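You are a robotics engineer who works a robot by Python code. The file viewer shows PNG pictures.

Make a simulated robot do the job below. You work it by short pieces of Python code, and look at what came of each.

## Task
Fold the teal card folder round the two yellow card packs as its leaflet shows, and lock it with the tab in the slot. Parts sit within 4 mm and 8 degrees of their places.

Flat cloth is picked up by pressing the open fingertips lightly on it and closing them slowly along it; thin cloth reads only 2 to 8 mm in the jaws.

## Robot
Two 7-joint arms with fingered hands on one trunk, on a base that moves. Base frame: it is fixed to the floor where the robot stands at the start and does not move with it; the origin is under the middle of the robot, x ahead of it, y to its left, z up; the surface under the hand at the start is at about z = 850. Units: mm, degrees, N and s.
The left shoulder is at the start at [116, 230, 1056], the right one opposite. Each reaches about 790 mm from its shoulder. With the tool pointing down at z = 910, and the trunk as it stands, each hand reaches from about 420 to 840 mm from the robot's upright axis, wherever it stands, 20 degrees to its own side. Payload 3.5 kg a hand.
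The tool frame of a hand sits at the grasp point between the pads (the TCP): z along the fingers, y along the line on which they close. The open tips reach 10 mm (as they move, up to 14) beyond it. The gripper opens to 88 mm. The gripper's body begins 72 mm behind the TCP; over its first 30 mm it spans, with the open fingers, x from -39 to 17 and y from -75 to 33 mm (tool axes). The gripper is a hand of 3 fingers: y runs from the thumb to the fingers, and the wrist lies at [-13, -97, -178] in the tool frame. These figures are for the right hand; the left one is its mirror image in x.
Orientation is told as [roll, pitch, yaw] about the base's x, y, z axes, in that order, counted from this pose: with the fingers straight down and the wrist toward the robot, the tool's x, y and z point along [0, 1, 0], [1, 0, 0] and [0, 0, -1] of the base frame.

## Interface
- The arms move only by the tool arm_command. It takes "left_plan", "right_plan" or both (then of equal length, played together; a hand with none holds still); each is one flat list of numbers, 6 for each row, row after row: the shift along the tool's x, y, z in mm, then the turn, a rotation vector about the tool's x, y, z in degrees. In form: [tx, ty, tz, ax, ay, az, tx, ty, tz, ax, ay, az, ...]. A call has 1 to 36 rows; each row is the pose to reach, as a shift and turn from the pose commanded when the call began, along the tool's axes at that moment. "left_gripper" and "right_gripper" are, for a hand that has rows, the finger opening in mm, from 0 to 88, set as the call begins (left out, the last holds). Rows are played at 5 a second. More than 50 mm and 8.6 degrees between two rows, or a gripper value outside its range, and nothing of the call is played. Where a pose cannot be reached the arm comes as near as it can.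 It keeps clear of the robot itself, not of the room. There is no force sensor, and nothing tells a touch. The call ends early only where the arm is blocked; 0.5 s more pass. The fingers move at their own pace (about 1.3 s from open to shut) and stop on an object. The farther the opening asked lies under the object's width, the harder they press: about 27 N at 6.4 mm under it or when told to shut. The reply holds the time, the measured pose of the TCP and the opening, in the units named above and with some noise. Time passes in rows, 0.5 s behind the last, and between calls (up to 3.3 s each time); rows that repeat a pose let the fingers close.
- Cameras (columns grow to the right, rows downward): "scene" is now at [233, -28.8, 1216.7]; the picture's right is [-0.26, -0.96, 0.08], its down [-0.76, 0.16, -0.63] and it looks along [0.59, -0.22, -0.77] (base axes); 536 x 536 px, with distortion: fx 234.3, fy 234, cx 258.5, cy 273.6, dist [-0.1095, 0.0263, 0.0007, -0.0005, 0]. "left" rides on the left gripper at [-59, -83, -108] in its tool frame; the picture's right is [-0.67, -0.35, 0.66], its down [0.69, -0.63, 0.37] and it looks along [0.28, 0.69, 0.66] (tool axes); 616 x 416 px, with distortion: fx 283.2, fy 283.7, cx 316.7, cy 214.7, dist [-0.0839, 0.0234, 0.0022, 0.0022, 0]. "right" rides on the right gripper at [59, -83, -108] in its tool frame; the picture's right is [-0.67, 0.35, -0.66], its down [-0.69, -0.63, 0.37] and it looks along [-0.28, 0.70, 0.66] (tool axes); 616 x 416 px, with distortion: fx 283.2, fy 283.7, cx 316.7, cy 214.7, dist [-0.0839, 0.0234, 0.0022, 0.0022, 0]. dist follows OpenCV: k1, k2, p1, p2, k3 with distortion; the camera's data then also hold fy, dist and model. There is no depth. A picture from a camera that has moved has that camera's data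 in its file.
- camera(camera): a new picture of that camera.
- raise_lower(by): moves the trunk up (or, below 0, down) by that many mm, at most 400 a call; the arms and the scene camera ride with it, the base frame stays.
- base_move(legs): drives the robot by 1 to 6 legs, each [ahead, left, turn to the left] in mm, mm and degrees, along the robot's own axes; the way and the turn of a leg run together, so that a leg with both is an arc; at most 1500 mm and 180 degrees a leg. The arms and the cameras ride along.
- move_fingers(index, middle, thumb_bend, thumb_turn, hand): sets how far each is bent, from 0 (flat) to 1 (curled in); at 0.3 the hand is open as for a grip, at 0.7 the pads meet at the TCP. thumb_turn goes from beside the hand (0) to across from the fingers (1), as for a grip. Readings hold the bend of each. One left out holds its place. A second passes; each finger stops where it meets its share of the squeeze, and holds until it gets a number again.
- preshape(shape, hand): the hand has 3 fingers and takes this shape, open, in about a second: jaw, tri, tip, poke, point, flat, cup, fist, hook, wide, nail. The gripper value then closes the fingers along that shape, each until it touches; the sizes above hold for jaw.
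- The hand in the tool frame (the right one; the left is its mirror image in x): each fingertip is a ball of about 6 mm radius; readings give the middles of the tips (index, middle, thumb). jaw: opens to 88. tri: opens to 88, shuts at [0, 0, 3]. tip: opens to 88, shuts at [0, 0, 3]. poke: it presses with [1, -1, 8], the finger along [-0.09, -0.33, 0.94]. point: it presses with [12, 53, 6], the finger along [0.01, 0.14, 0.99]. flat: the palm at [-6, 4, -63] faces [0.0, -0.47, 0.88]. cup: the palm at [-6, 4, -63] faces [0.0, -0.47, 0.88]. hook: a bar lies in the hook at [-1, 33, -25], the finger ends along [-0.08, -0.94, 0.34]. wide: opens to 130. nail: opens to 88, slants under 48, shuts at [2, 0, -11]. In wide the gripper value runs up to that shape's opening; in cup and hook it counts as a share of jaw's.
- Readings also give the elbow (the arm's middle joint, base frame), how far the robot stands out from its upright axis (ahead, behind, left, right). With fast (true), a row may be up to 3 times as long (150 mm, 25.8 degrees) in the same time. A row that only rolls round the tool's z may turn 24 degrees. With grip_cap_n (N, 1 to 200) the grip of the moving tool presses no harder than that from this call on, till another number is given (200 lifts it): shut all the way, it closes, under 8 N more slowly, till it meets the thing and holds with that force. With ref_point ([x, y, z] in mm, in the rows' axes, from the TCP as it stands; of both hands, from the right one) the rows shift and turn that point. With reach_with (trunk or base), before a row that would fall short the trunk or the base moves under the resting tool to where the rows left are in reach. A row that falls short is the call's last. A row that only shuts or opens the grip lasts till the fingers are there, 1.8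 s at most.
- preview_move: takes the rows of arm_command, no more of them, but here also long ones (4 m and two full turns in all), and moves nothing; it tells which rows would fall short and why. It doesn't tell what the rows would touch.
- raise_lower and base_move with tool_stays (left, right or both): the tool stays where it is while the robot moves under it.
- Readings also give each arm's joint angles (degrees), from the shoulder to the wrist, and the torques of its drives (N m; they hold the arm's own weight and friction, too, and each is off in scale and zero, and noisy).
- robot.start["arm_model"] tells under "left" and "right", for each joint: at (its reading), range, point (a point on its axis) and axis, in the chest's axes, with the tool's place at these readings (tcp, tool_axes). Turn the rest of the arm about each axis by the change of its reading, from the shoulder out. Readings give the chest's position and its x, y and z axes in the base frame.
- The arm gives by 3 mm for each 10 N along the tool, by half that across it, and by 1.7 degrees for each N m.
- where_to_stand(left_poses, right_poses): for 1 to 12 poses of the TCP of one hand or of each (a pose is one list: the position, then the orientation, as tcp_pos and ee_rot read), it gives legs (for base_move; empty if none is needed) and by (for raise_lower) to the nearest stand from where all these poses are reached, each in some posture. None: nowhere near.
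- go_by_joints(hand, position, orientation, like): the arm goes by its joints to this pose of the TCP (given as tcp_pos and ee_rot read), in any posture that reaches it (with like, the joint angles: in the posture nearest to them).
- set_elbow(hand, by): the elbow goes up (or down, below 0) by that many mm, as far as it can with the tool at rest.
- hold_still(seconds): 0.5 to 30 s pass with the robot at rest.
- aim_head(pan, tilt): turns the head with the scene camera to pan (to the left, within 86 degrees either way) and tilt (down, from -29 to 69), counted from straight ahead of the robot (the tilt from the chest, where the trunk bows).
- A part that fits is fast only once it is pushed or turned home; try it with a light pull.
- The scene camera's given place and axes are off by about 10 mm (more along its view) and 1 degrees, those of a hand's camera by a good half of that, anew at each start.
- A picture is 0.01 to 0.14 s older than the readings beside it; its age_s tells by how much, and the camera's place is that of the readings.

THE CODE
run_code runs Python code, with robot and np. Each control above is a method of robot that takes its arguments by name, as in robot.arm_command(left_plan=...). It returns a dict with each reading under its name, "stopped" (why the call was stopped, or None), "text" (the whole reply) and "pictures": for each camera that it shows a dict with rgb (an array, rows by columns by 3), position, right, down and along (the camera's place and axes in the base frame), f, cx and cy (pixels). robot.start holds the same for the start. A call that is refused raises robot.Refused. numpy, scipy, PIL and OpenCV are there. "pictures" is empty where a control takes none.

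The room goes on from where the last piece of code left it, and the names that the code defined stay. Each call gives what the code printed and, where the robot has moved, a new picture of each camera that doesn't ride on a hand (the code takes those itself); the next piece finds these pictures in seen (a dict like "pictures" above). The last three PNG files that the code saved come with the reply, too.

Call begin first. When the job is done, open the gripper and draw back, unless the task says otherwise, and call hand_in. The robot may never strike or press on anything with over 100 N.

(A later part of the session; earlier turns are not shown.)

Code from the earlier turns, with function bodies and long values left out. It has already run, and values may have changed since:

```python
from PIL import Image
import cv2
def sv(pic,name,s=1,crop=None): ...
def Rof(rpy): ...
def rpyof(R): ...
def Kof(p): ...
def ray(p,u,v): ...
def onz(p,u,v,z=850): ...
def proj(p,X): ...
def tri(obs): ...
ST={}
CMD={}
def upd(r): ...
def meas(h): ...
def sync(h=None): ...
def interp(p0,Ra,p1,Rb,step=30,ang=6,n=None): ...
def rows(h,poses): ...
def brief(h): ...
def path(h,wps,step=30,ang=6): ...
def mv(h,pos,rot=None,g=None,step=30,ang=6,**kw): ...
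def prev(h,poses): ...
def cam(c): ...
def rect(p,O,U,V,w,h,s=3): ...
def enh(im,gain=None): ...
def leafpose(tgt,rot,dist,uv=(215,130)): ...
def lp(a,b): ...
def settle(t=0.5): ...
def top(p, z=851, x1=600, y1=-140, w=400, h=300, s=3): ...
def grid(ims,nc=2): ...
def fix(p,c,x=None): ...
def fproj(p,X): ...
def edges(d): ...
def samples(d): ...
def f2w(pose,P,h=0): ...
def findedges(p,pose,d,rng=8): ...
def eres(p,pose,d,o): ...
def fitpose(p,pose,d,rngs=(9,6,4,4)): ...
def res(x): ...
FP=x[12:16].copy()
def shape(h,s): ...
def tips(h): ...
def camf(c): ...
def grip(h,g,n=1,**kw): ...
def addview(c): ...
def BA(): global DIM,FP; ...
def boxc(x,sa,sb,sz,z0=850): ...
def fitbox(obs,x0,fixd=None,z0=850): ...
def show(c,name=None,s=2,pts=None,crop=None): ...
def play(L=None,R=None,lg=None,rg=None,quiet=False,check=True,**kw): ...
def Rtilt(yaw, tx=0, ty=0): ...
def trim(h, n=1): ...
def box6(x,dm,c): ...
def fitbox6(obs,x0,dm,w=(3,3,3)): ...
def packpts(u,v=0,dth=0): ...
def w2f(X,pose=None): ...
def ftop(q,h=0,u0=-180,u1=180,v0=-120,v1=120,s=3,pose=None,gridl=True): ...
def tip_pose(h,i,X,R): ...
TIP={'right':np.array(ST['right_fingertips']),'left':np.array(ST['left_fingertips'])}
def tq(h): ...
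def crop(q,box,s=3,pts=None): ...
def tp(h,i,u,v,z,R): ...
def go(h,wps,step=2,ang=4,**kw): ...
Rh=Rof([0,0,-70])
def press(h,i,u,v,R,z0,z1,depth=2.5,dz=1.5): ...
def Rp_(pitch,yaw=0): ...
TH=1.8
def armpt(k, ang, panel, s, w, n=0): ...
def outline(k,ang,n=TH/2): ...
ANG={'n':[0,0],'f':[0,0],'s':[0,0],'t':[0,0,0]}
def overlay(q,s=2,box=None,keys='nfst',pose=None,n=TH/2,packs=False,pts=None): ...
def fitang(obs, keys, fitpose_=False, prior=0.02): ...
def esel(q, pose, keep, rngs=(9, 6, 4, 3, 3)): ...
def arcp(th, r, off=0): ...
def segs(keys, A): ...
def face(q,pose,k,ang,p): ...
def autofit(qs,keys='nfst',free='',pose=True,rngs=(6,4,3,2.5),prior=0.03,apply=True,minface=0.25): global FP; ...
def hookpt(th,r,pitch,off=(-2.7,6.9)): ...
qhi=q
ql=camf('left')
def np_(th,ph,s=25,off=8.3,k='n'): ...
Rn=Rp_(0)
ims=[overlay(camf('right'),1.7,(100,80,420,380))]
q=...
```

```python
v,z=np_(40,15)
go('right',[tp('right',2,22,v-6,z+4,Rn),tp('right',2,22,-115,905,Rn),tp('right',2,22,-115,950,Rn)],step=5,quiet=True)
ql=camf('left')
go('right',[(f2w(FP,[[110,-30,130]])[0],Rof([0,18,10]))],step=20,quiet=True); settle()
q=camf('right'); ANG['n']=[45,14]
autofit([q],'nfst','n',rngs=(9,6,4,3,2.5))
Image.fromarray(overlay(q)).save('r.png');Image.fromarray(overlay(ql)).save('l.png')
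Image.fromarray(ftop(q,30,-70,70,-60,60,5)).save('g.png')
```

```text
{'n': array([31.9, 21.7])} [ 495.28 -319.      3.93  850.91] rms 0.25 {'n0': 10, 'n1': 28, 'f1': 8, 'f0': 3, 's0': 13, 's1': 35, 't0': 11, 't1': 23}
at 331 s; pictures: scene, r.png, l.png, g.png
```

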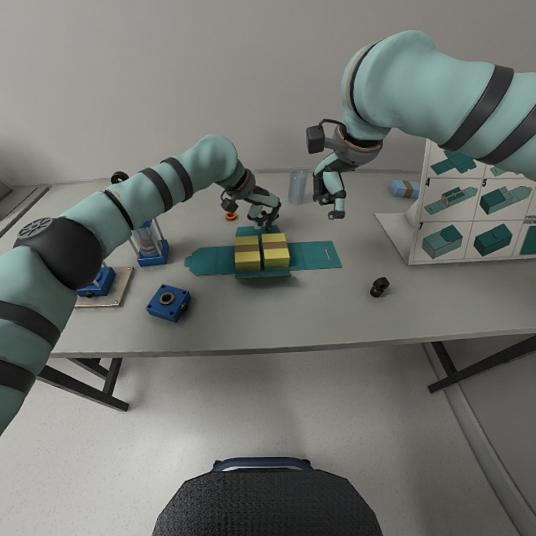

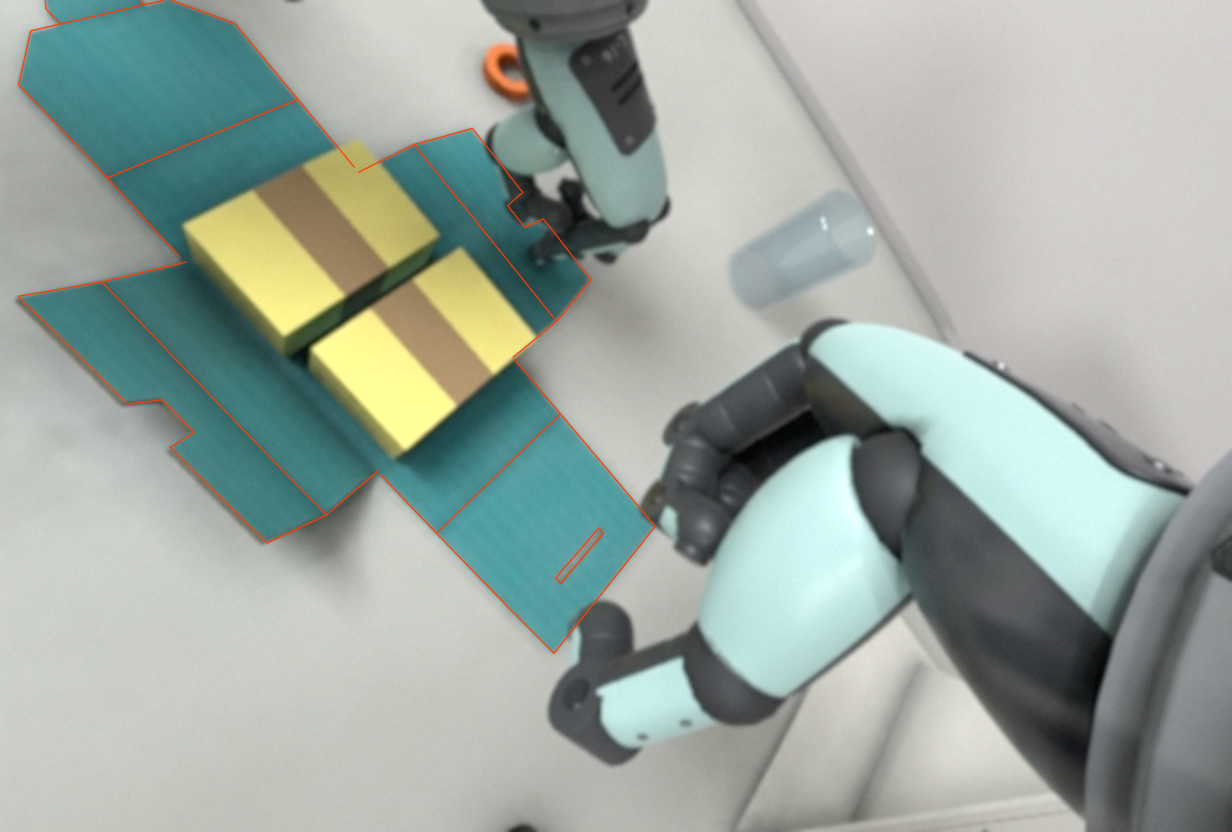

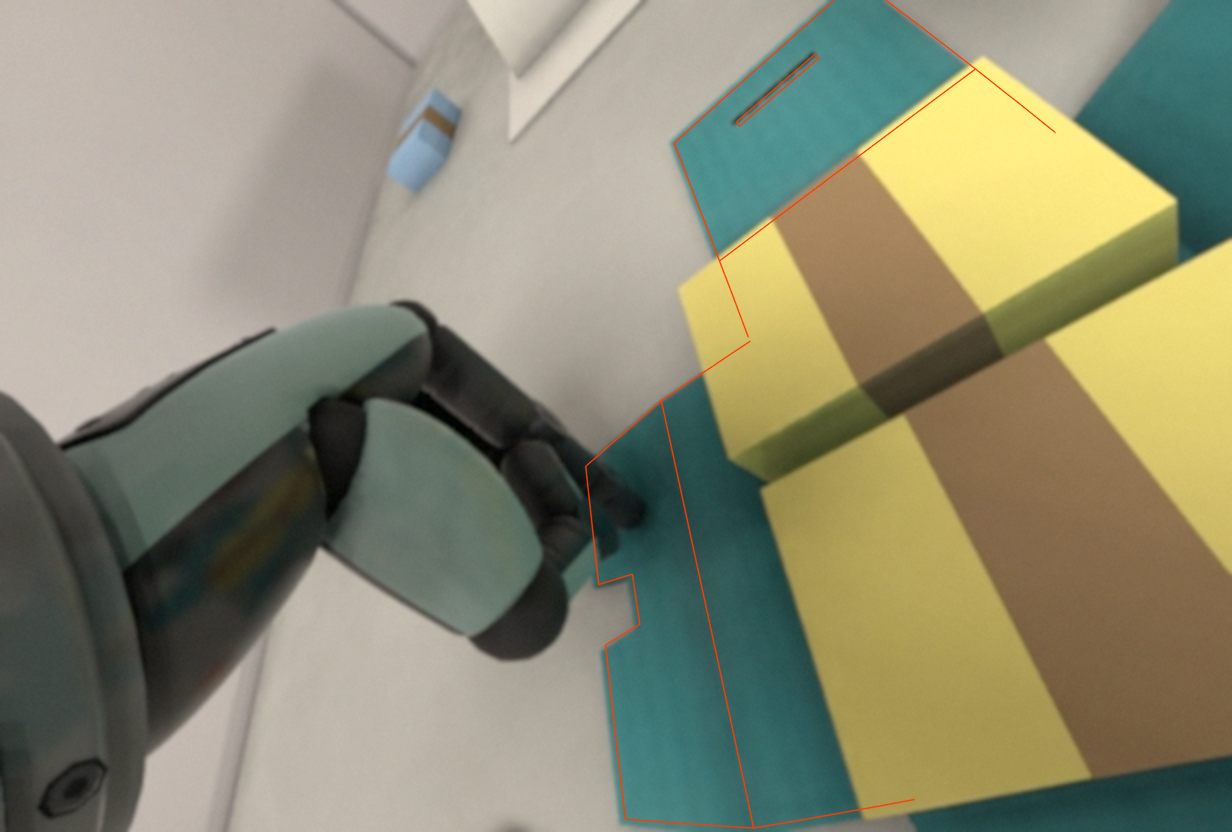

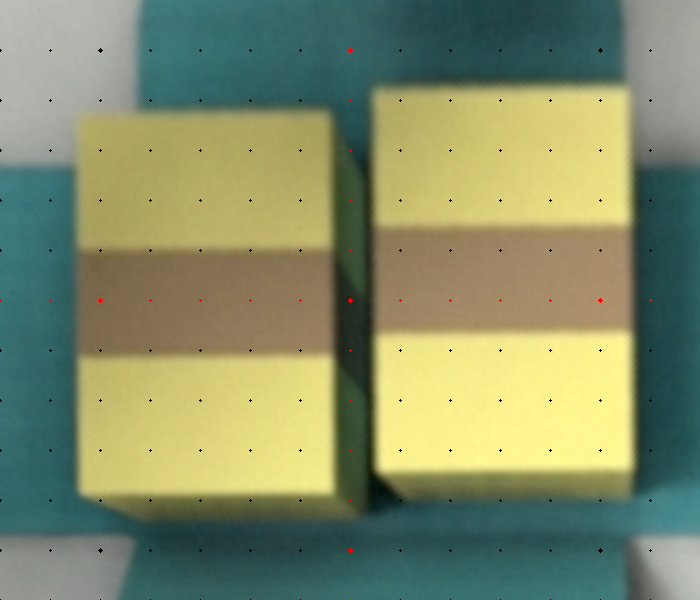

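```python
go('left',[tp('left',0,24,89,866,Rh),tp('left',0,30,58,865,Rh)],step=4,quiet=True); print(w2f(tips('left')[0]))
def packs(q,h=30):
    # rough top-face boxes of both packs in the folder frame from a near-vertical view
    im=ftop(q,h,-70,70,-60,60,5,gridl=False).astype(float)
    m=((im[...,0]>1.12*im[...,2])&(im[...,0]>110)&(im[...,0]>0.93*im[...,1])).astype(np.uint8)
    out=[]
    n,l,st,ce=cv2.connectedComponentsWithStats(cv2.morphologyEx(m,cv2.MORPH_OPEN,np.ones((5,5))))
    for i in range(1,n):
        if st[i,4]>20000: out.append((round(st[i,0]/5-70,1),round((st[i,0]+st[i,2])/5-70,1),round(60-st[i,1]/5,1),round(60-(st[i,1]+st[i,3])/5,1)))
    return out
ims=[]
for v in [51,48.5,46]:
    go('left',[tp('left',0,30,v,865,Rh)],step=1.5,quiet=True); print(v,w2f(tips('left')[0]))
    q=camf('right');print(packs(q));ims.append(ftop(q,30,-70,70,-60,60,4))
Image.fromarray(grid(ims,3)).save('g.png')
```

```text
[[27.84 55.29 15.78]]
51 [[30.45 51.82 15.08]]
[(np.float64(3.8), np.float64(56.8), np.float64(43.8), np.float64(-38.4)), (np.float64(-56.6), np.float64(-3.4), np.float64(39.4), np.float64(-40.8))]
48.5 [[30.49 48.1  16.88]]
[(np.float64(3.6), np.float64(56.8), np.float64(41.4), np.float64(-40.2)), (np.float64(-56.6), np.float64(-3.6), np.float64(39.6), np.float64(-40.8))]
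46 [[31.23 45.75 14.48]]
[(np.float64(-56.8), np.float64(-3.6), np.float64(39.6), np.float64(-40.8)), (np.float64(3.4), np.float64(57.2), np.float64(39.4), np.float64(-42.6))]
at 336 s; pictures: scene, g.png
```

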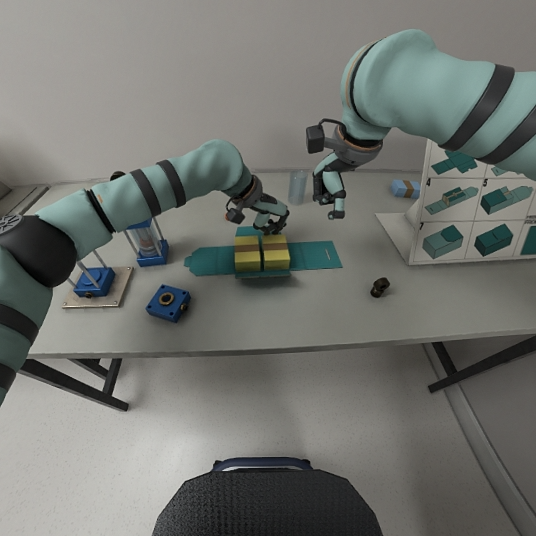

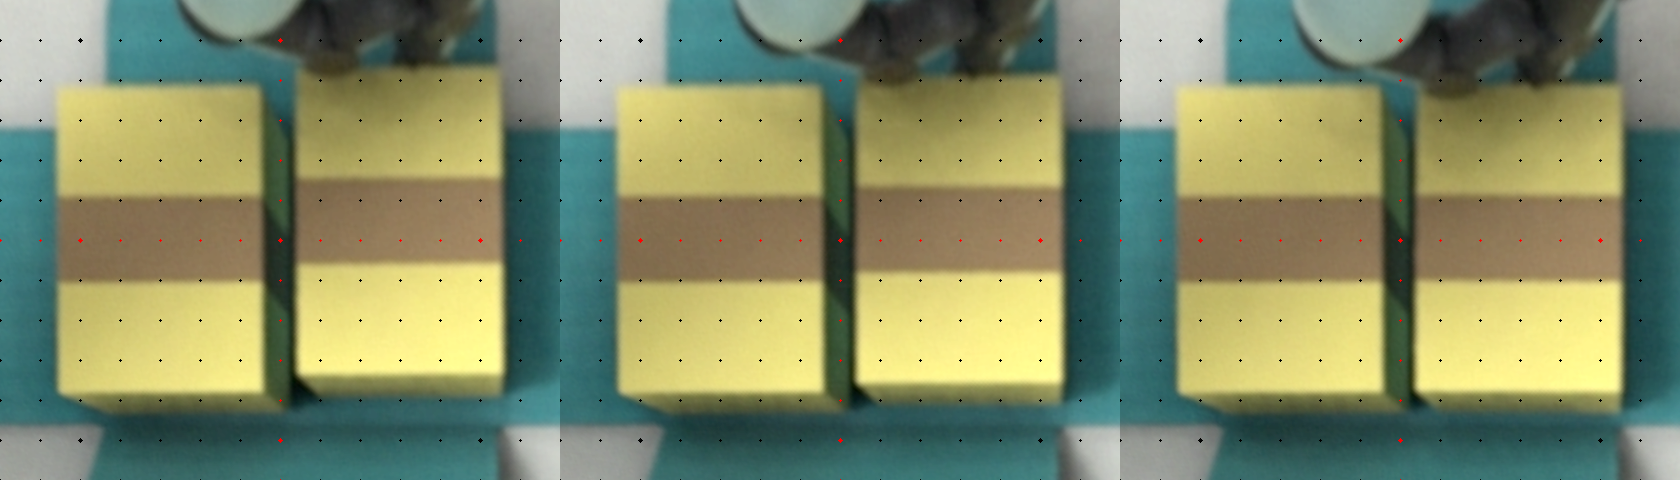

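```python
go('left',[tp('left',0,30,58,866,Rh),tp('left',0,0,60,866,Rh),tp('left',0,0,60,854.5,Rh)],step=3,quiet=True); print(w2f(tips('left')[0]),tq('left'))
p,R=CMD['left']
for i in range(3):
    mv('left',p+np.array([-15.,0,0])*(i+1),step=3,quiet=True)
    FP[0]-=15;q=camf('right');autofit([q],'nfst','',rngs=(12,8,5,3,2.5));print(w2f(tips('left')[0]),tq('left'))
Image.fromarray(overlay(q)).save('r.png')
```

```text
[[-1.05 59.22  8.09]] [9.64 3.55 4.65 1.55]
{} [ 493.62 -318.26    4.02  850.91] rms 0.26 {'n0': 12, 'n1': 28, 'f0': 3, 'f1': 7, 's0': 14, 's1': 40, 't0': 11, 't1': 22}
[[-1.62 46.49  8.48]] [9.4  3.26 4.54 1.34]
{} [ 479.69 -320.68    4.7   850.91] rms 0.39 {'n0': 8, 'n1': 11, 'f0': 3, 'f1': 7, 's0': 14, 's1': 41, 't0': 9, 't1': 17}
[[-1.41 44.5   8.08]] [9.21 2.88 4.15 1.75]
{} [ 466.22 -324.86    7.29  850.91] rms 0.18 {'n0': 10, 'n1': 6, 'f0': 4, 'f1': 8, 's0': 14, 's1': 39, 't0': 9, 't1': 13}
[[-1.48 46.62  7.38]] [8.71 3.07 4.13 2.19]
at 345 s; pictures: scene, r.png
```

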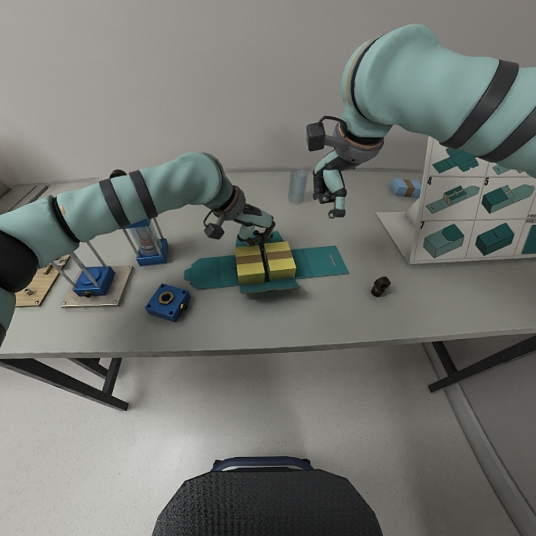

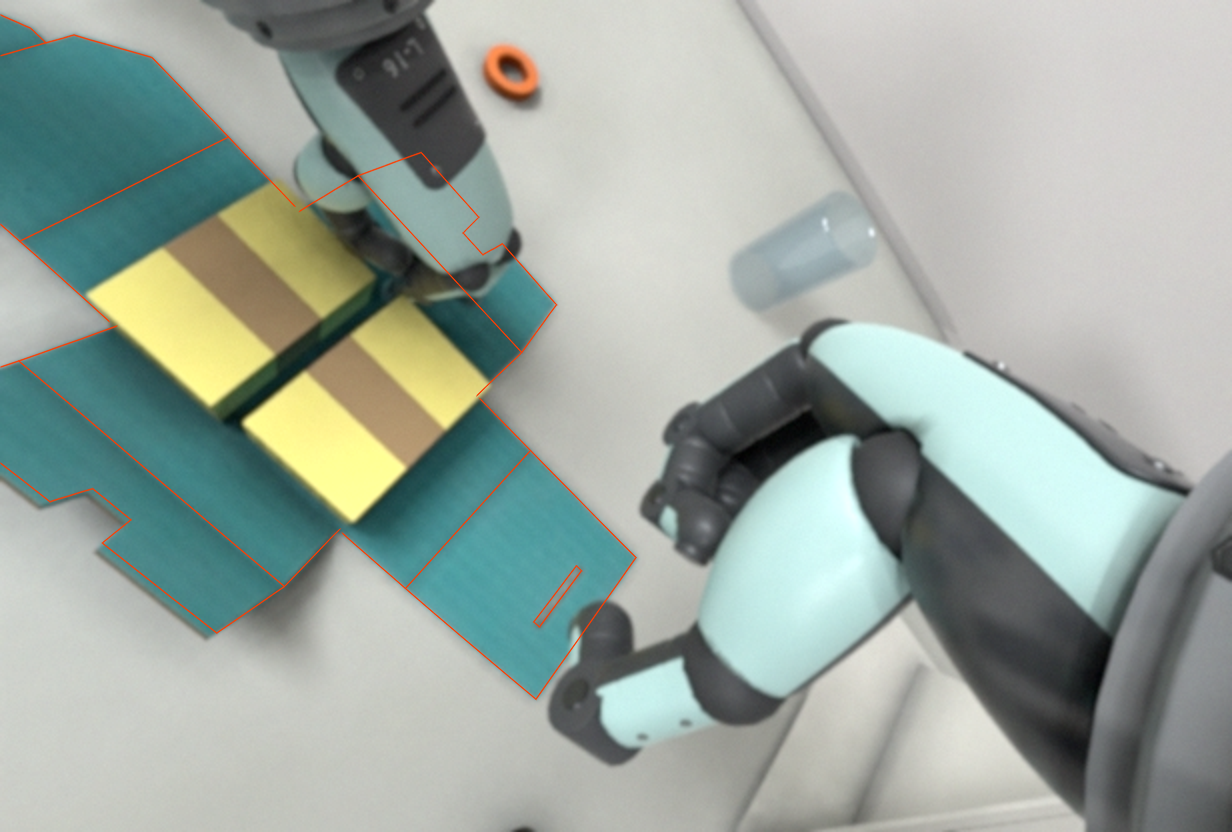

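```python
go('left',[tp('left',0,0,55,862,Rh),tp('left',0,0,60,910,Rh),tp('left',0,-60,40,980,Rh)],step=6,quiet=True)
go('right',[(f2w(FP,[[80,5,128]])[0],Rof([0,22,FP[2]+3]))],step=20,quiet=True); settle()
q=camf('right');autofit([q],'nfst','n')
sv(enh(q['rgb']),'r.png',2)
Image.fromarray(ftop(q,30,-70,70,-60,60,5)).save('g.png');print(packs(q))
```

```text
{'n': array([29.2, 21.2])} [ 465.92 -325.17    7.3   850.91] rms 0.16 {'n0': 11, 'n1': 24, 'f0': 8, 'f1': 19, 's0': 12, 's1': 30, 't0': 10, 't1': 18, 't2': 2}
[(np.float64(4.2), np.float64(57.4), np.float64(39.4), np.float64(-39.4)), (np.float64(-57.4), np.float64(-4.8), np.float64(35.2), np.float64(-43.2))]
at 353 s; pictures: scene, r.png, g.png
```

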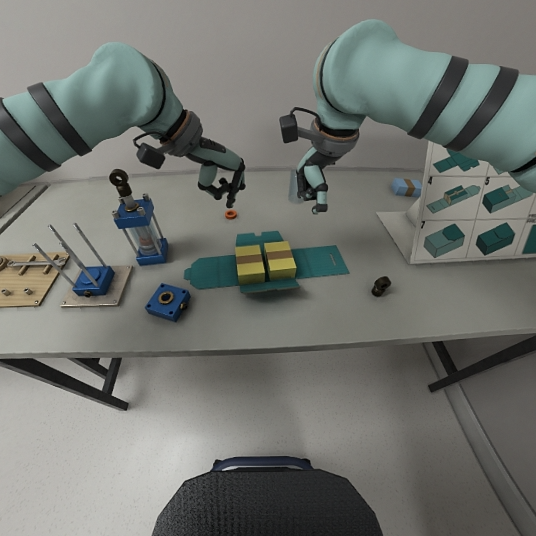

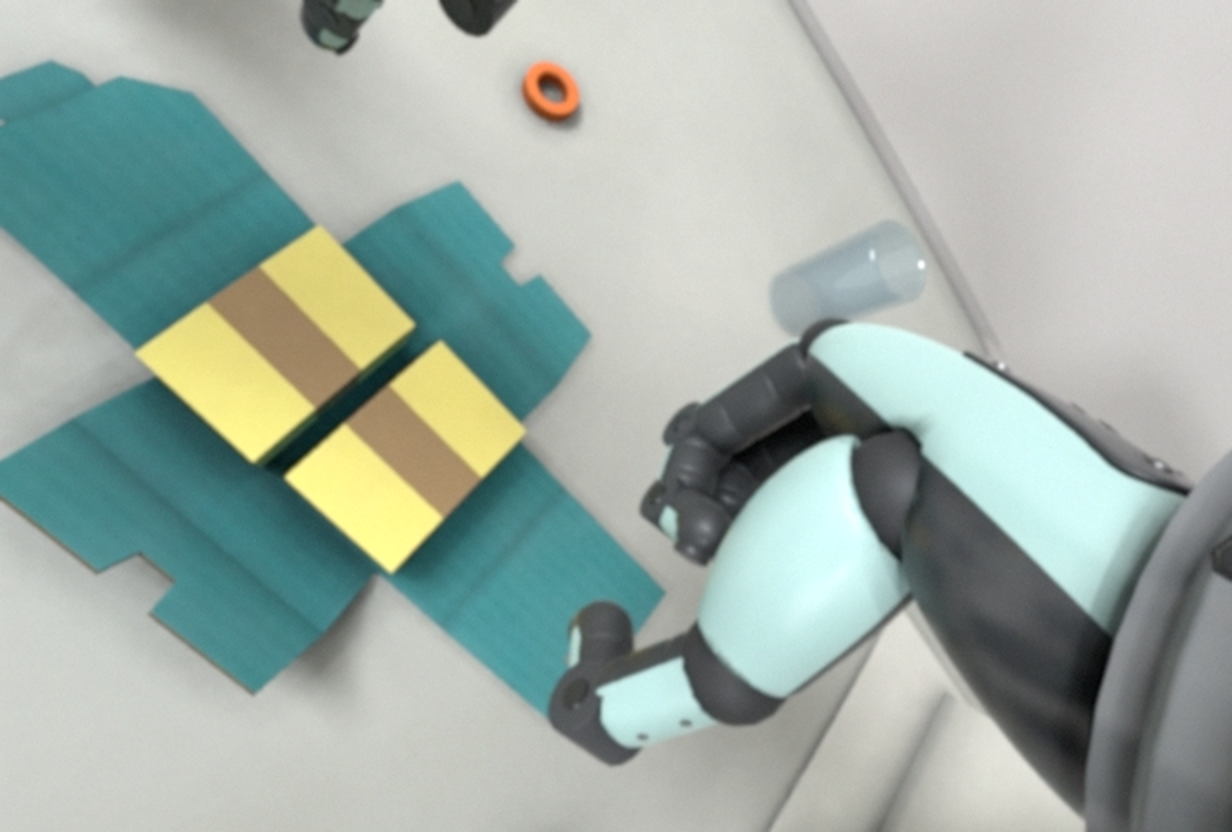

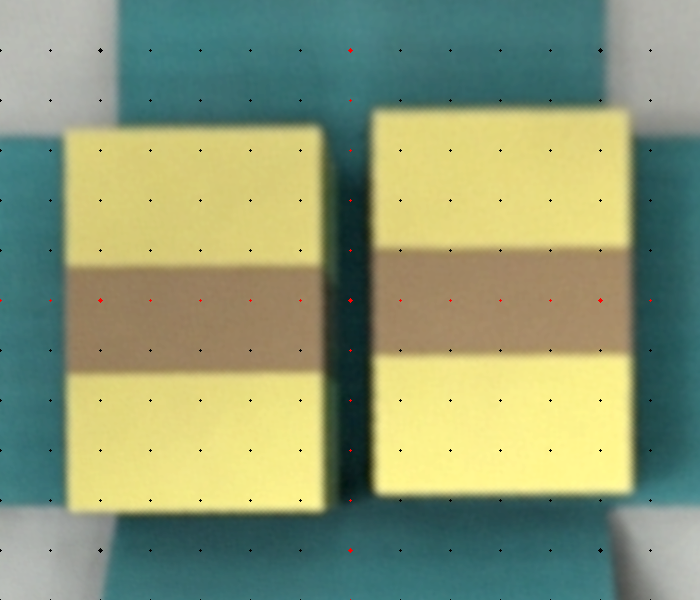

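```python
Rh=Rof([0,0,FP[2]-85])
go('left',[tp('left',0,-31,-54,930,Rh),tp('left',0,-31,-54,872,Rh)],step=10,quiet=True); settle(); trim('left'); print(w2f(tips('left')[0]))
ims=[]
for v in [-50,-47.5,-45.5]:
    go('left',[tp('left',0,-31,v,871,Rh)],step=1.5,quiet=True); print(v,w2f(tips('left')[0]))
    q=camf('right');pk=packs(q);print(np.array(pk));ims.append(ftop(q,30,-70,70,-60,60,4))
    lp_=[a for a in pk if a[0]<-30]
    if lp_ and lp_[0][2]>38.2: break
Image.fromarray(grid(ims,3)).save('g.png')
```

```text
trim left: pos [ 408.9 -300.1  873. ] rot [  0.3  -0.4 -77.5] err [-1.3  -0.03 -1.5 ] ang 0.5 gap 0.0
[[-30.96 -55.86  18.48]]
-50 [[-31.13 -50.1   17.88]]
[[  4.   57.   39.2 -39.2]
 [-57.4  -5.2  35.2 -31.2]]
-47.5 [[-30.73 -47.74  17.89]]
[[  4.   57.2  39.2 -39.2]
 [-57.4  -5.2  35.  -28.8]]
-45.5 [[-31.86 -45.57  19.18]]
[[  4.2  57.   39.2 -39.2]
 [-57.4  -5.2  35.  -27.2]]
at 360 s; pictures: scene, g.png
```

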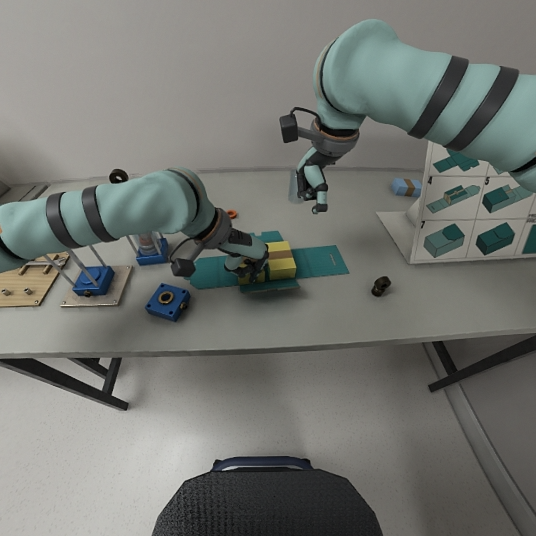

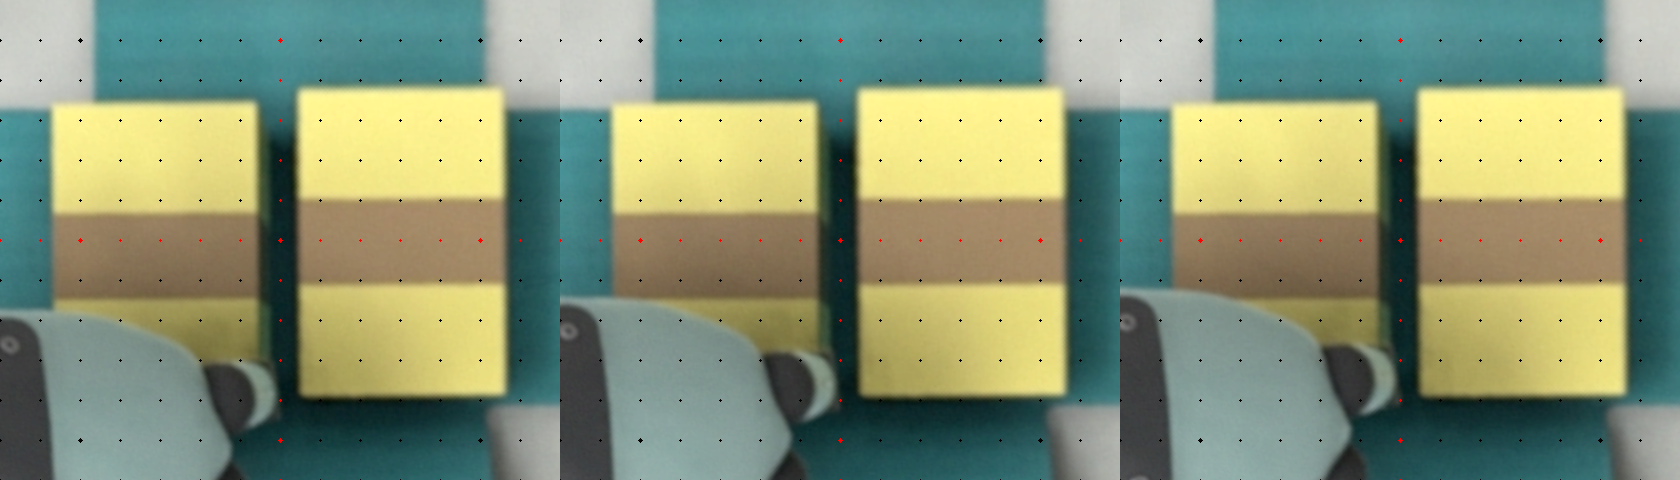

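```python
ims=[]
for v in [-44,-42.5,-41,-39.5]:
    go('left',[tp('left',0,-31,v,871,Rh)],step=1.5,quiet=True); print(v,w2f(tips('left')[0]),ST['left_fingertips'][0])
    q=camf('right');pk=packs(q);print(np.array(pk));ims.append(ftop(q,30,-70,70,-60,60,4))
    lp_=[a for a in pk if a[0]<-30]
    if lp_ and lp_[0][2]>38.0: break
Image.fromarray(grid(ims,2)).save('g.png')
q=show('left',pts=tips('left'))
```

```text
-44 [[-31.06 -45.57  17.58]] [-2.6, 0.9, 3.6]
[[  4.2  57.2  39.2 -39.2]
 [-57.4  -5.2  35.6 -26.2]]
-42.5 [[-32.18 -42.55  18.89]] [-1.7, 0.8, 2.8]
[[  4.   57.   39.2 -39.2]
 [-57.8  -5.4  38.  -24. ]]
-41 [[-32.5  -41.9   18.89]] [-1.7, 0.8, 2.8]
[[-58.   -5.4  39.6 -22.2]
 [  4.   57.2  39.2 -39.2]]
at 362 s; pictures: scene, g.png, l.png
```

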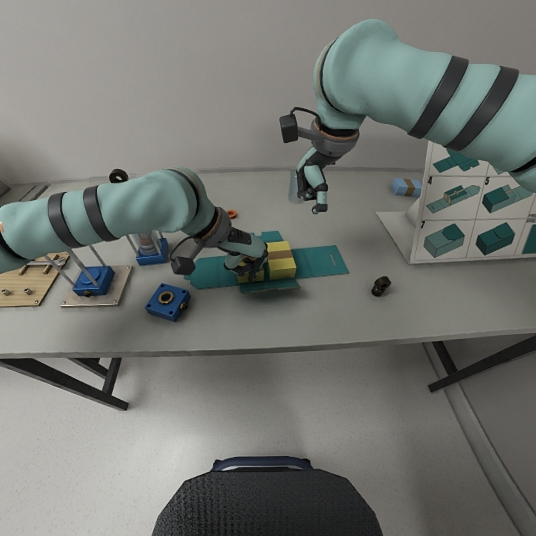

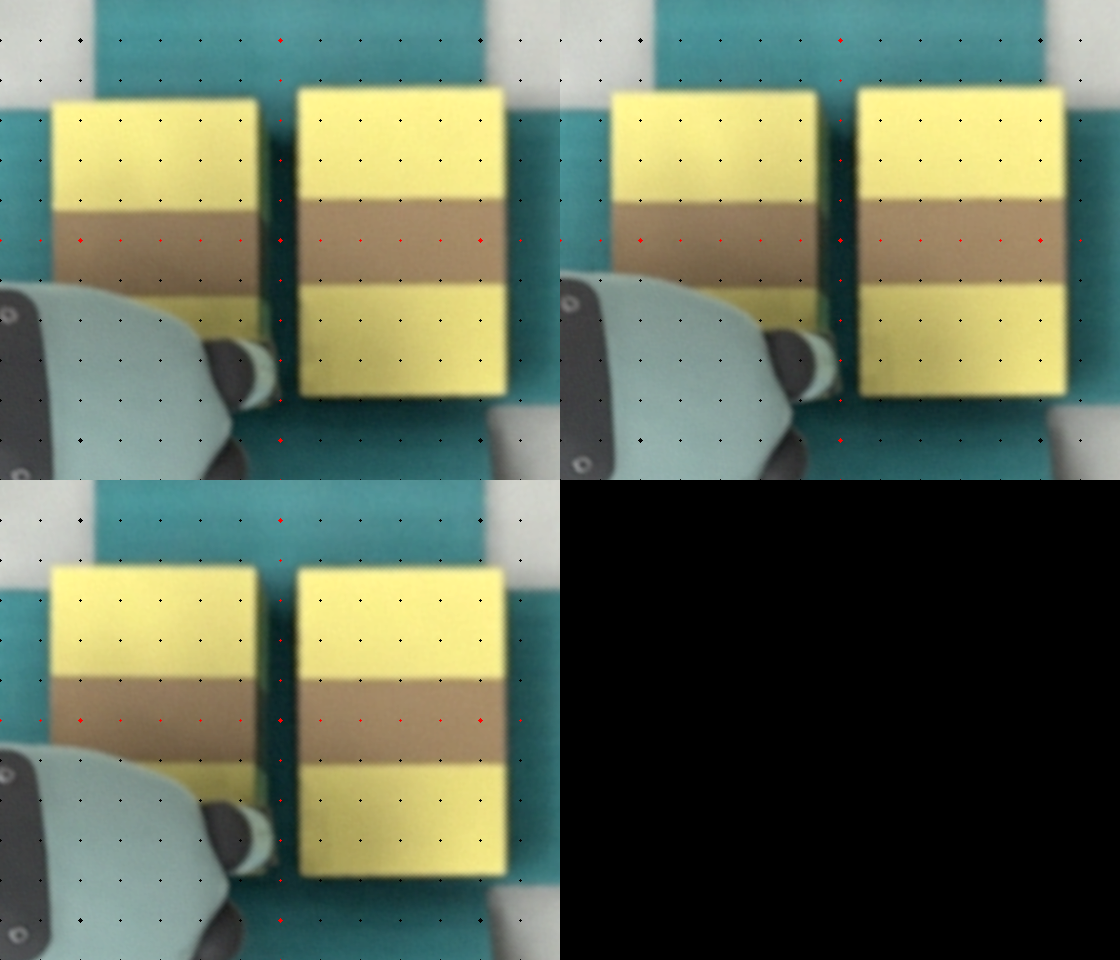

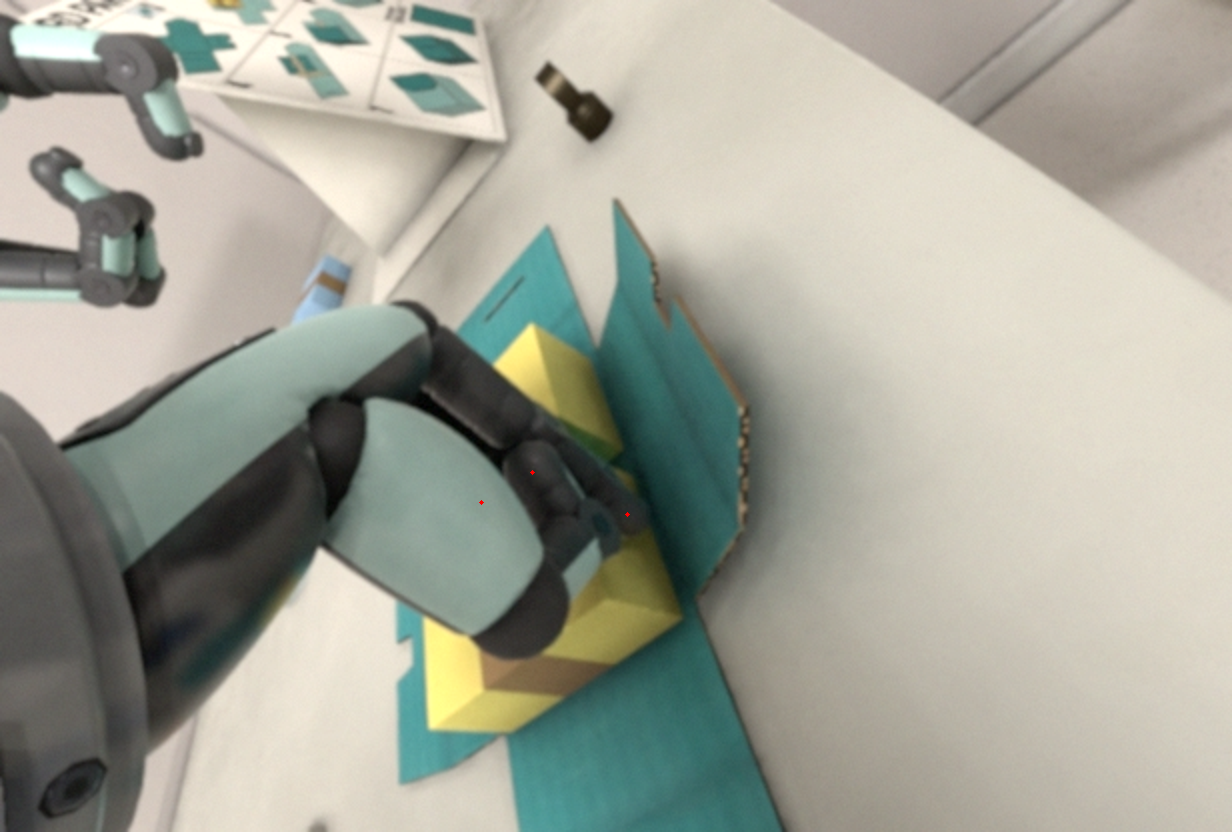

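```python
go('left',[tp('left',0,-31,-50,872,Rh),tp('left',0,-31,-48,905,Rh)],step=4,quiet=True)
shape('right','poke'); grip('right',0,3); TIP['right']=np.array(ST['right_fingertips'])
for yaw in (0,15):
  for pt in (25,35):
    Rf=Rof([0,pt,FP[2]+yaw])
    P=path('right',[tp('right',0,22,122,930,Rf),tp('right',0,22,122,857,Rf),tp('right',0,22,60,910,Rf)],20,6)
    print(yaw,pt,robot.preview_move(right_plan=rows('right',P))['text'])
```

```text
right poke [[1.4, 5.7, 3.9], [-7.8, -2.4, -35.3], [10.5, 1.2, -32.7]] [0.67, 0.9, 1.0, 0.92] 0.0
right gap 0.0 [[1.3, 0.7, 2.4], [-7.6, -2.5, -39.9], [4.8, -2.3, -34.0]] [0.71, 0.93, 1.0, 1.0]
0 25 right hand would fall short: row 7, 8 (row 7: the arm is stretched; short by 5.0 mm and 0.0 degrees; another posture of the arm reaches the last pose; with reach_with the robot looks for a place from which the rows are in reach)
right fingertips at the last pose, as now bent (base frame): [[528.0, -338.0, 909.0], [544.0, -346.0, 949.0], [541.0, -333.0, 943.0]]
0 35 right hand would fall short: row 6, 7, 8, 9, 10, 11, 12, 13 (row 6: the arm is stretched; short by 14.0 mm and 1.0 degrees; another posture of the arm reaches the last pose; with reach_with the robot looks for a place from which the rows are in reach)
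right fingertips at the last pose, as now bent (base frame): [[528.0, -338.0, 909.0], [551.0, -345.0, 946.0], [546.0, -333.0, 941.0]]
15 25 right hand would fall short: row 7, 8, 9, 10, 11 (row 7: the arm is stretched; short by 8.0 mm and 1.0 degrees; another posture of the arm reaches the last pose; with reach_with the robot looks for a place from which the rows are in reach)
right fingertips at the last pose, as now bent (base frame): [[528.0, -338.0, 909.0], [545.0, -342.0, 949.0], [539.0, -330.0, 943.0]]
15 35 right hand would fall short: row 6, 7, 8, 9, 10, 11, 12, 13, 14 (row 6: the arm is stretched; short by 17.0 mm and 2.0 degrees; another posture of the arm reaches the last pose; with reach_with the robot looks for a place from which the rows are in reach)
right fingertips at the last pose, as now bent (base frame): [[528.0, -338.0, 909.0], [551.0, -339.0, 946.0], [544.0, -328.0, 941.0]]
at 367 s; pictures: scene
```

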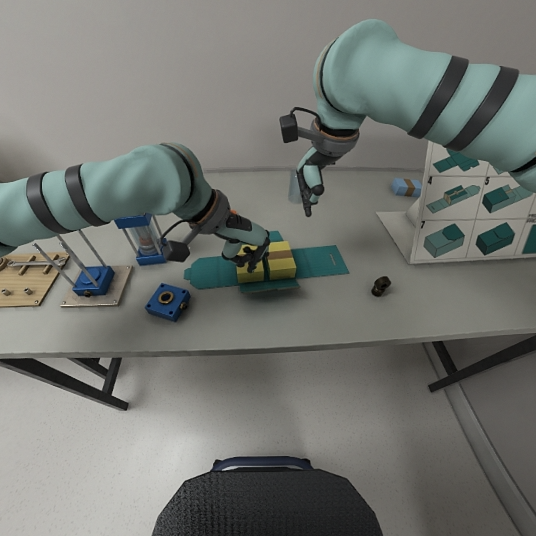

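```python
Rh=Rof([0,0,FP[2]-80])
go('left',[tp('left',0,0,-20,950,Rh)],step=15,quiet=True)
r=upd(robot.base_move(legs=[[90,0,0]],tool_stays='both')); print(r['stopped'],r['robot x, y, heading']); settle(1); print(brief('left'),brief('right')); sync()
print(ST['left_elbow'],ST['right_elbow'])
r=upd(robot.aim_head(pan=0,tilt=45))
q=camf('right');autofit([q],'nfst','n')
Rf=Rof([0,35,FP[2]])
P=path('right',[tp('right',0,22,122,930,Rf),tp('right',0,22,122,857,Rf),tp('right',0,22,60,910,Rf)],20,6)
print(robot.preview_move(right_plan=rows('right',P))['text'])
```

```text
None [-3.1, -324.8, 0.3]
left: pos [ 446.6 -326.8  951.4] rot [  0.1  -0.2 -72.9] err [-1.15 -0.45 -1.1 ] ang 0.3 gap 0.0 right: pos [ 481.  -402.2  976.9] rot [-0.1 21.9 10.2] err [-0.33  1.37 -2.01] ang 0.1 gap 0.0
[371.8, 52.9, 1119.0] [368.9, -692.6, 1151.0]
{'n': array([28.6, 22.9])} [ 464.66 -325.48    7.45  850.91] rms 0.21 {'n0': 7, 'n1': 22, 'f0': 4, 'f1': 11, 's0': 12, 's1': 31}
every row is in reach
right fingertips at the last pose, as now bent (base frame): [[527.0, -340.0, 910.0], [550.0, -347.0, 947.0], [545.0, -334.0, 942.0]]
at 373 s; pictures: scene
```

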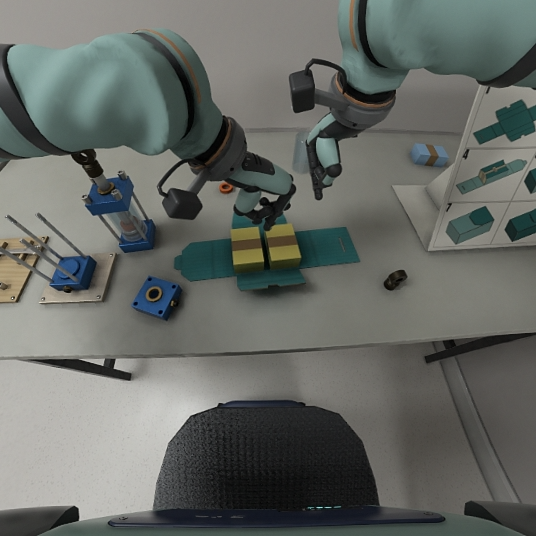

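```python
Rf=Rof([0,35,FP[2]])
go('right',[tp('right',0,70,110,960,Rf),tp('right',0,22,122,920,Rf),tp('right',0,22,122,872,Rf)],step=15,ang=6); settle(); trim('right')
go('left',[tp('left',0,22,-10,900,Rh)],step=10,quiet=True); settle(); trim('left')
zl=press('left',0,22,-10,Rh,891,880,depth=4)
zr=press('right',0,22,122,Rf,862,850,depth=1.8)
q=show('right',pts=tips('right')); ql=show('left',pts=tips('right'))
```

```text
right: pos [ 590.4 -332.6  873.9] rot [-0.1 35.   7.6] err [ 0.95  0.07 -0.47] ang 0.2 gap 0.0
trim right: pos [ 590.4 -332.   874.6] rot [ 0.  35.   7.4] err [0.95 0.67 0.23] ang 0.0 gap 0.0
trim left: pos [ 459.3 -347.6  902.2] rot [  0.1   0.3 -72.4] err [ 0.03 -0.37 -0.3 ] ang 0.4 gap 0.0
891.0 [ 21.37 -10.9   39.79] [-2.2, -0.6, 2.2] [ 8.9   3.4   6.61 -0.35]
889.5 [20.39 -9.86 37.69] [-2.2, -0.6, 2.2] [ 8.9   3.29  6.51 -0.1 ]
888.0 [21.09 -9.95 37.69] [-2.2, -0.6, 2.2] [ 8.9   3.75  6.44 -0.04]
886.5 [21.09 -9.95 37.49] [-2.2, -0.6, 2.2] [ 7.72  3.96  4.91 -0.4 ]
885.0 [19.35 -9.37 36.79] [-1.3, -2.3, 2.8] [6.98 2.91 3.75 0.11]
883.5 [19.53 -9.6  36.59] [-1.3, -2.3, 2.8] [5.55 1.67 1.61 1.29]
862.0 [ 22.93 119.39  11.09] [1.7, 0.2, 3.4] [16.6   4.71  5.4  -0.89]
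860.5 [ 22.31 120.78   9.39] [1.7, 0.2, 3.4] [16.54  4.51  5.25 -0.78]
859.0 [ 21.64 121.07  10.09] [1.7, 0.2, 3.4] [16.55  4.75  5.37 -0.74]
at 387 s; pictures: scene, r.png, l.png
```

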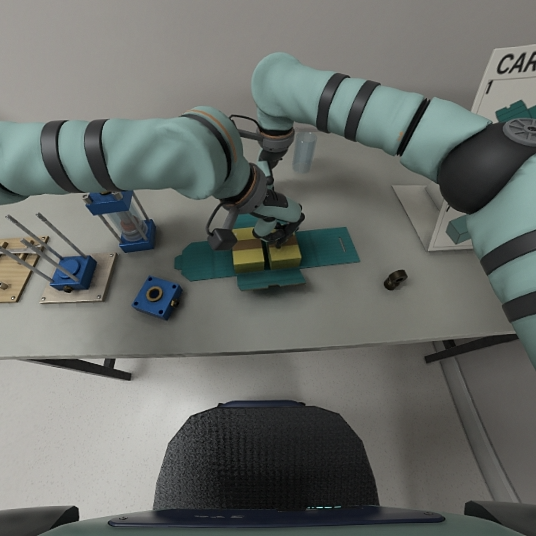

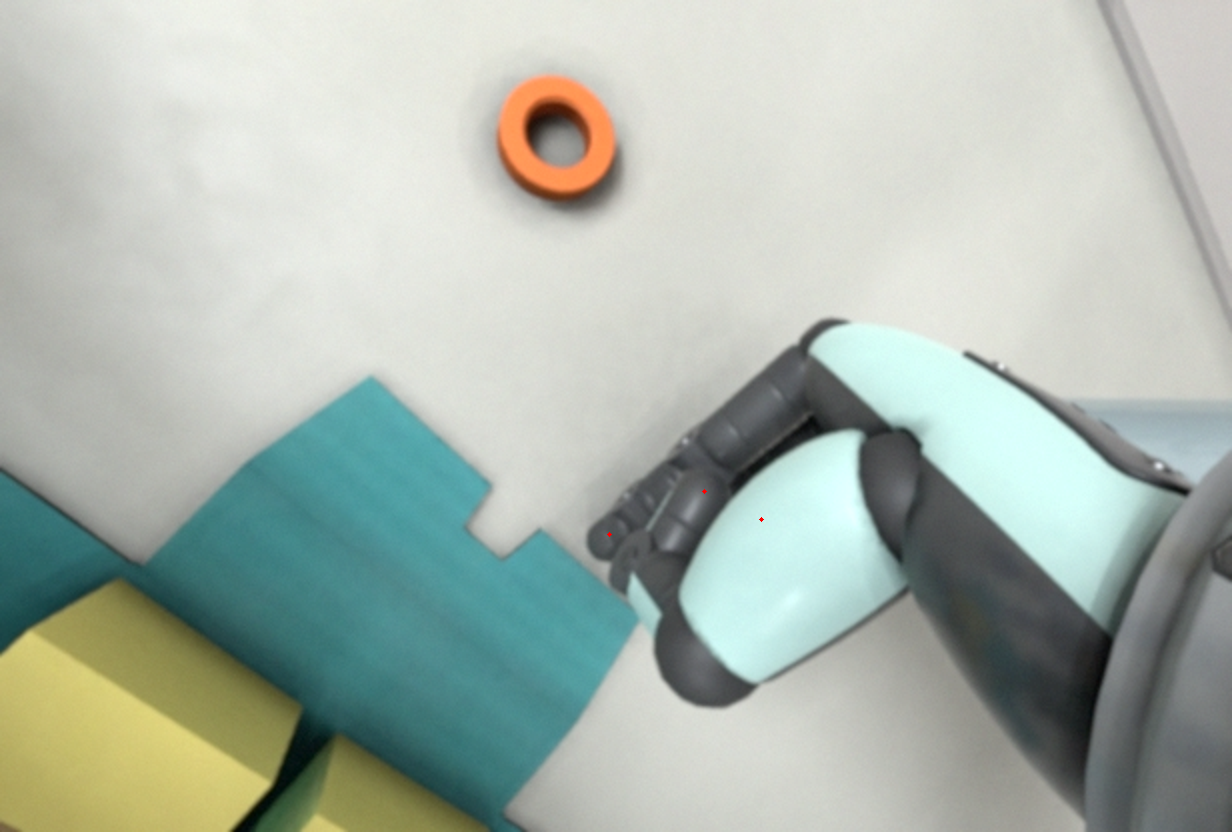

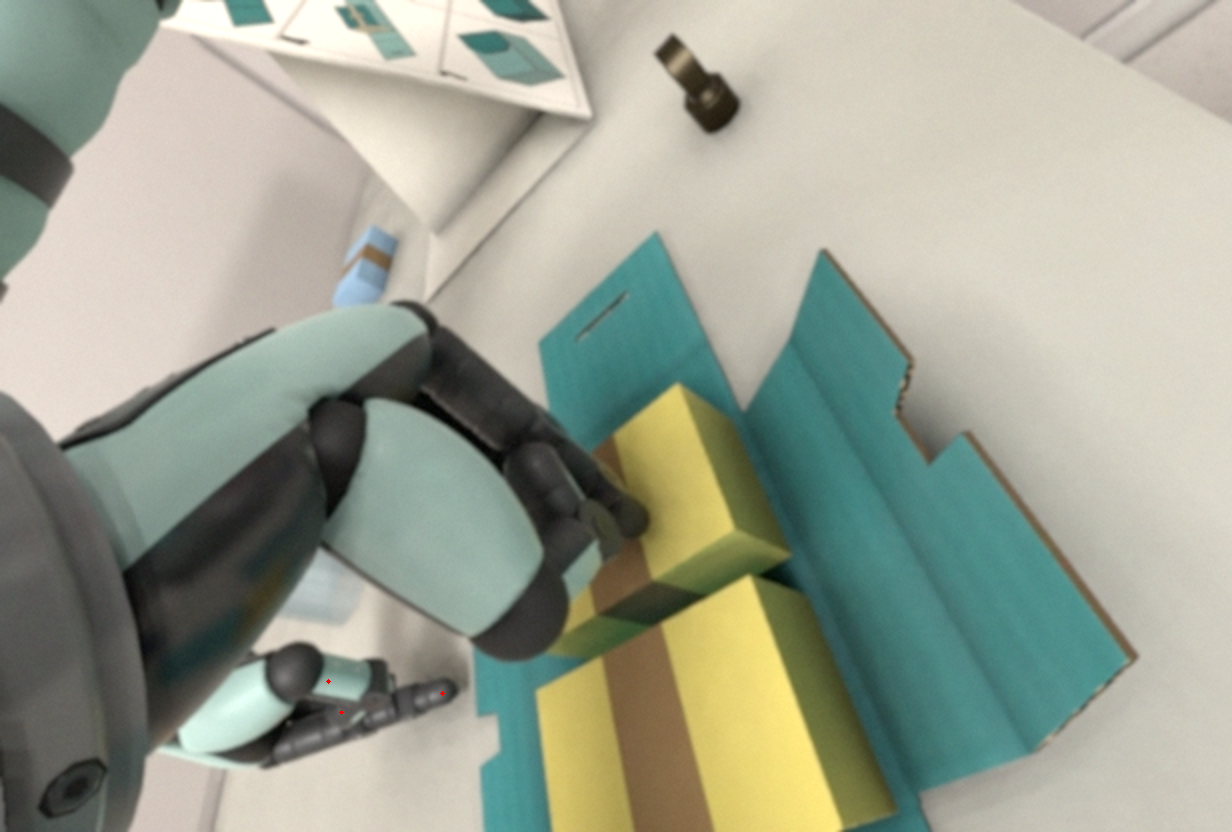

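```python
def touch(h,i,u,v,R,z0,z1,thr=1.0,dz=1.0):
    base=None
    for z in np.arange(z0,z1,-dz):
        go(h,[tp(h,i,u,v,z,R)],step=3,quiet=True,check=False)
        t=tips(h)[i];T=tq(h)
        if base is None: base=T
        d=(base[0]-T[0]+base[2]-T[2])/2
        print(round(z,1),w2f(t)[0],ST[h+'_fingertips'][i],T,round(d,2))
        if d>thr: break
    return z
zr=touch('right',0,22,121,Rf,858,850,thr=0.8)
ims=[]
for v,z in [(114,zr),(110.5,zr),(108,zr),(107.5,zr+4),(107,zr+8),(106,zr+13)]:
    go('right',[tp('right',0,22,v,z,Rf)],step=1.5,quiet=True)
    t=tips('right')[0];print(v,z,w2f(t),ST['right_fingertips'][0],tq('right'),w2f(tips('left')[0]))
    q=camf('right');ims.append(overlay(q,1.7,(40,150,360,416),keys='fts'))
Image.fromarray(grid(ims,3)).save('g.png')
ql=camf('left');Image.fromarray(overlay(ql)).save('l.png')
```

```text
858.0 [ 22.75 119.51   8.79] [1.7, 0.2, 3.4] [16.86  4.61  5.36 -1.06] 0.0
857.0 [ 22.86 119.6    8.38] [1.7, 0.2, 3.4] [16.29  5.09  5.53 -1.12] 0.2
856.0 [ 22.26 121.19   4.59] [1.7, 0.2, 3.4] [16.84  4.38  5.17 -0.48] 0.1
855.0 [ 21.43 120.18   6.45] [1.4, 0.3, 2.4] [15.64  4.19  5.09 -1.1 ] 0.74
854.0 [ 20.94 120.28   7.11] [2.0, -1.1, 1.6] [15.83  3.84  5.04 -1.  ] 0.67
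853.0 [ 20.99 119.18   5.13] [2.6, -1.7, 2.0] [14.65  4.25  4.42 -0.8 ] 1.57
114 853.0 [[ 22.01 114.71   5.62]] [2.6, -1.7, 2.0] [12.73  3.68  2.82 -0.18] [[23.63 -9.26 37.08]]
110.5 853.0 [[ 21.05 113.9    6.06]] [2.2, 1.5, 1.8] [11.01  3.22  2.38 -0.42] [[23.53 -9.35 37.09]]
108 853.0 [[ 21.53 112.93   7.06]] [2.2, 1.5, 1.8] [10.07  2.54  1.47  1.13] [[23.65 -9.27 36.99]]
107.5 857.0 [[ 23.06 112.52   5.62]] [0.7, 4.1, 4.3] [12.98  4.26  3.68  0.33] [[ 22.32 -10.12  37.29]]
107 861.0 [[ 22.64 111.47   7.83]] [1.0, 4.6, 3.7] [16.23  4.07  5.13 -0.01] [[ 22.64 -10.76  37.19]]
106 866.0 [[ 23.12 112.02  13.77]] [0.5, 4.0, 2.6] [14.8   3.64  4.77  1.4 ] [[ 22.9  -11.1   37.19]]
at 397 s; pictures: scene, g.png, l.png
```

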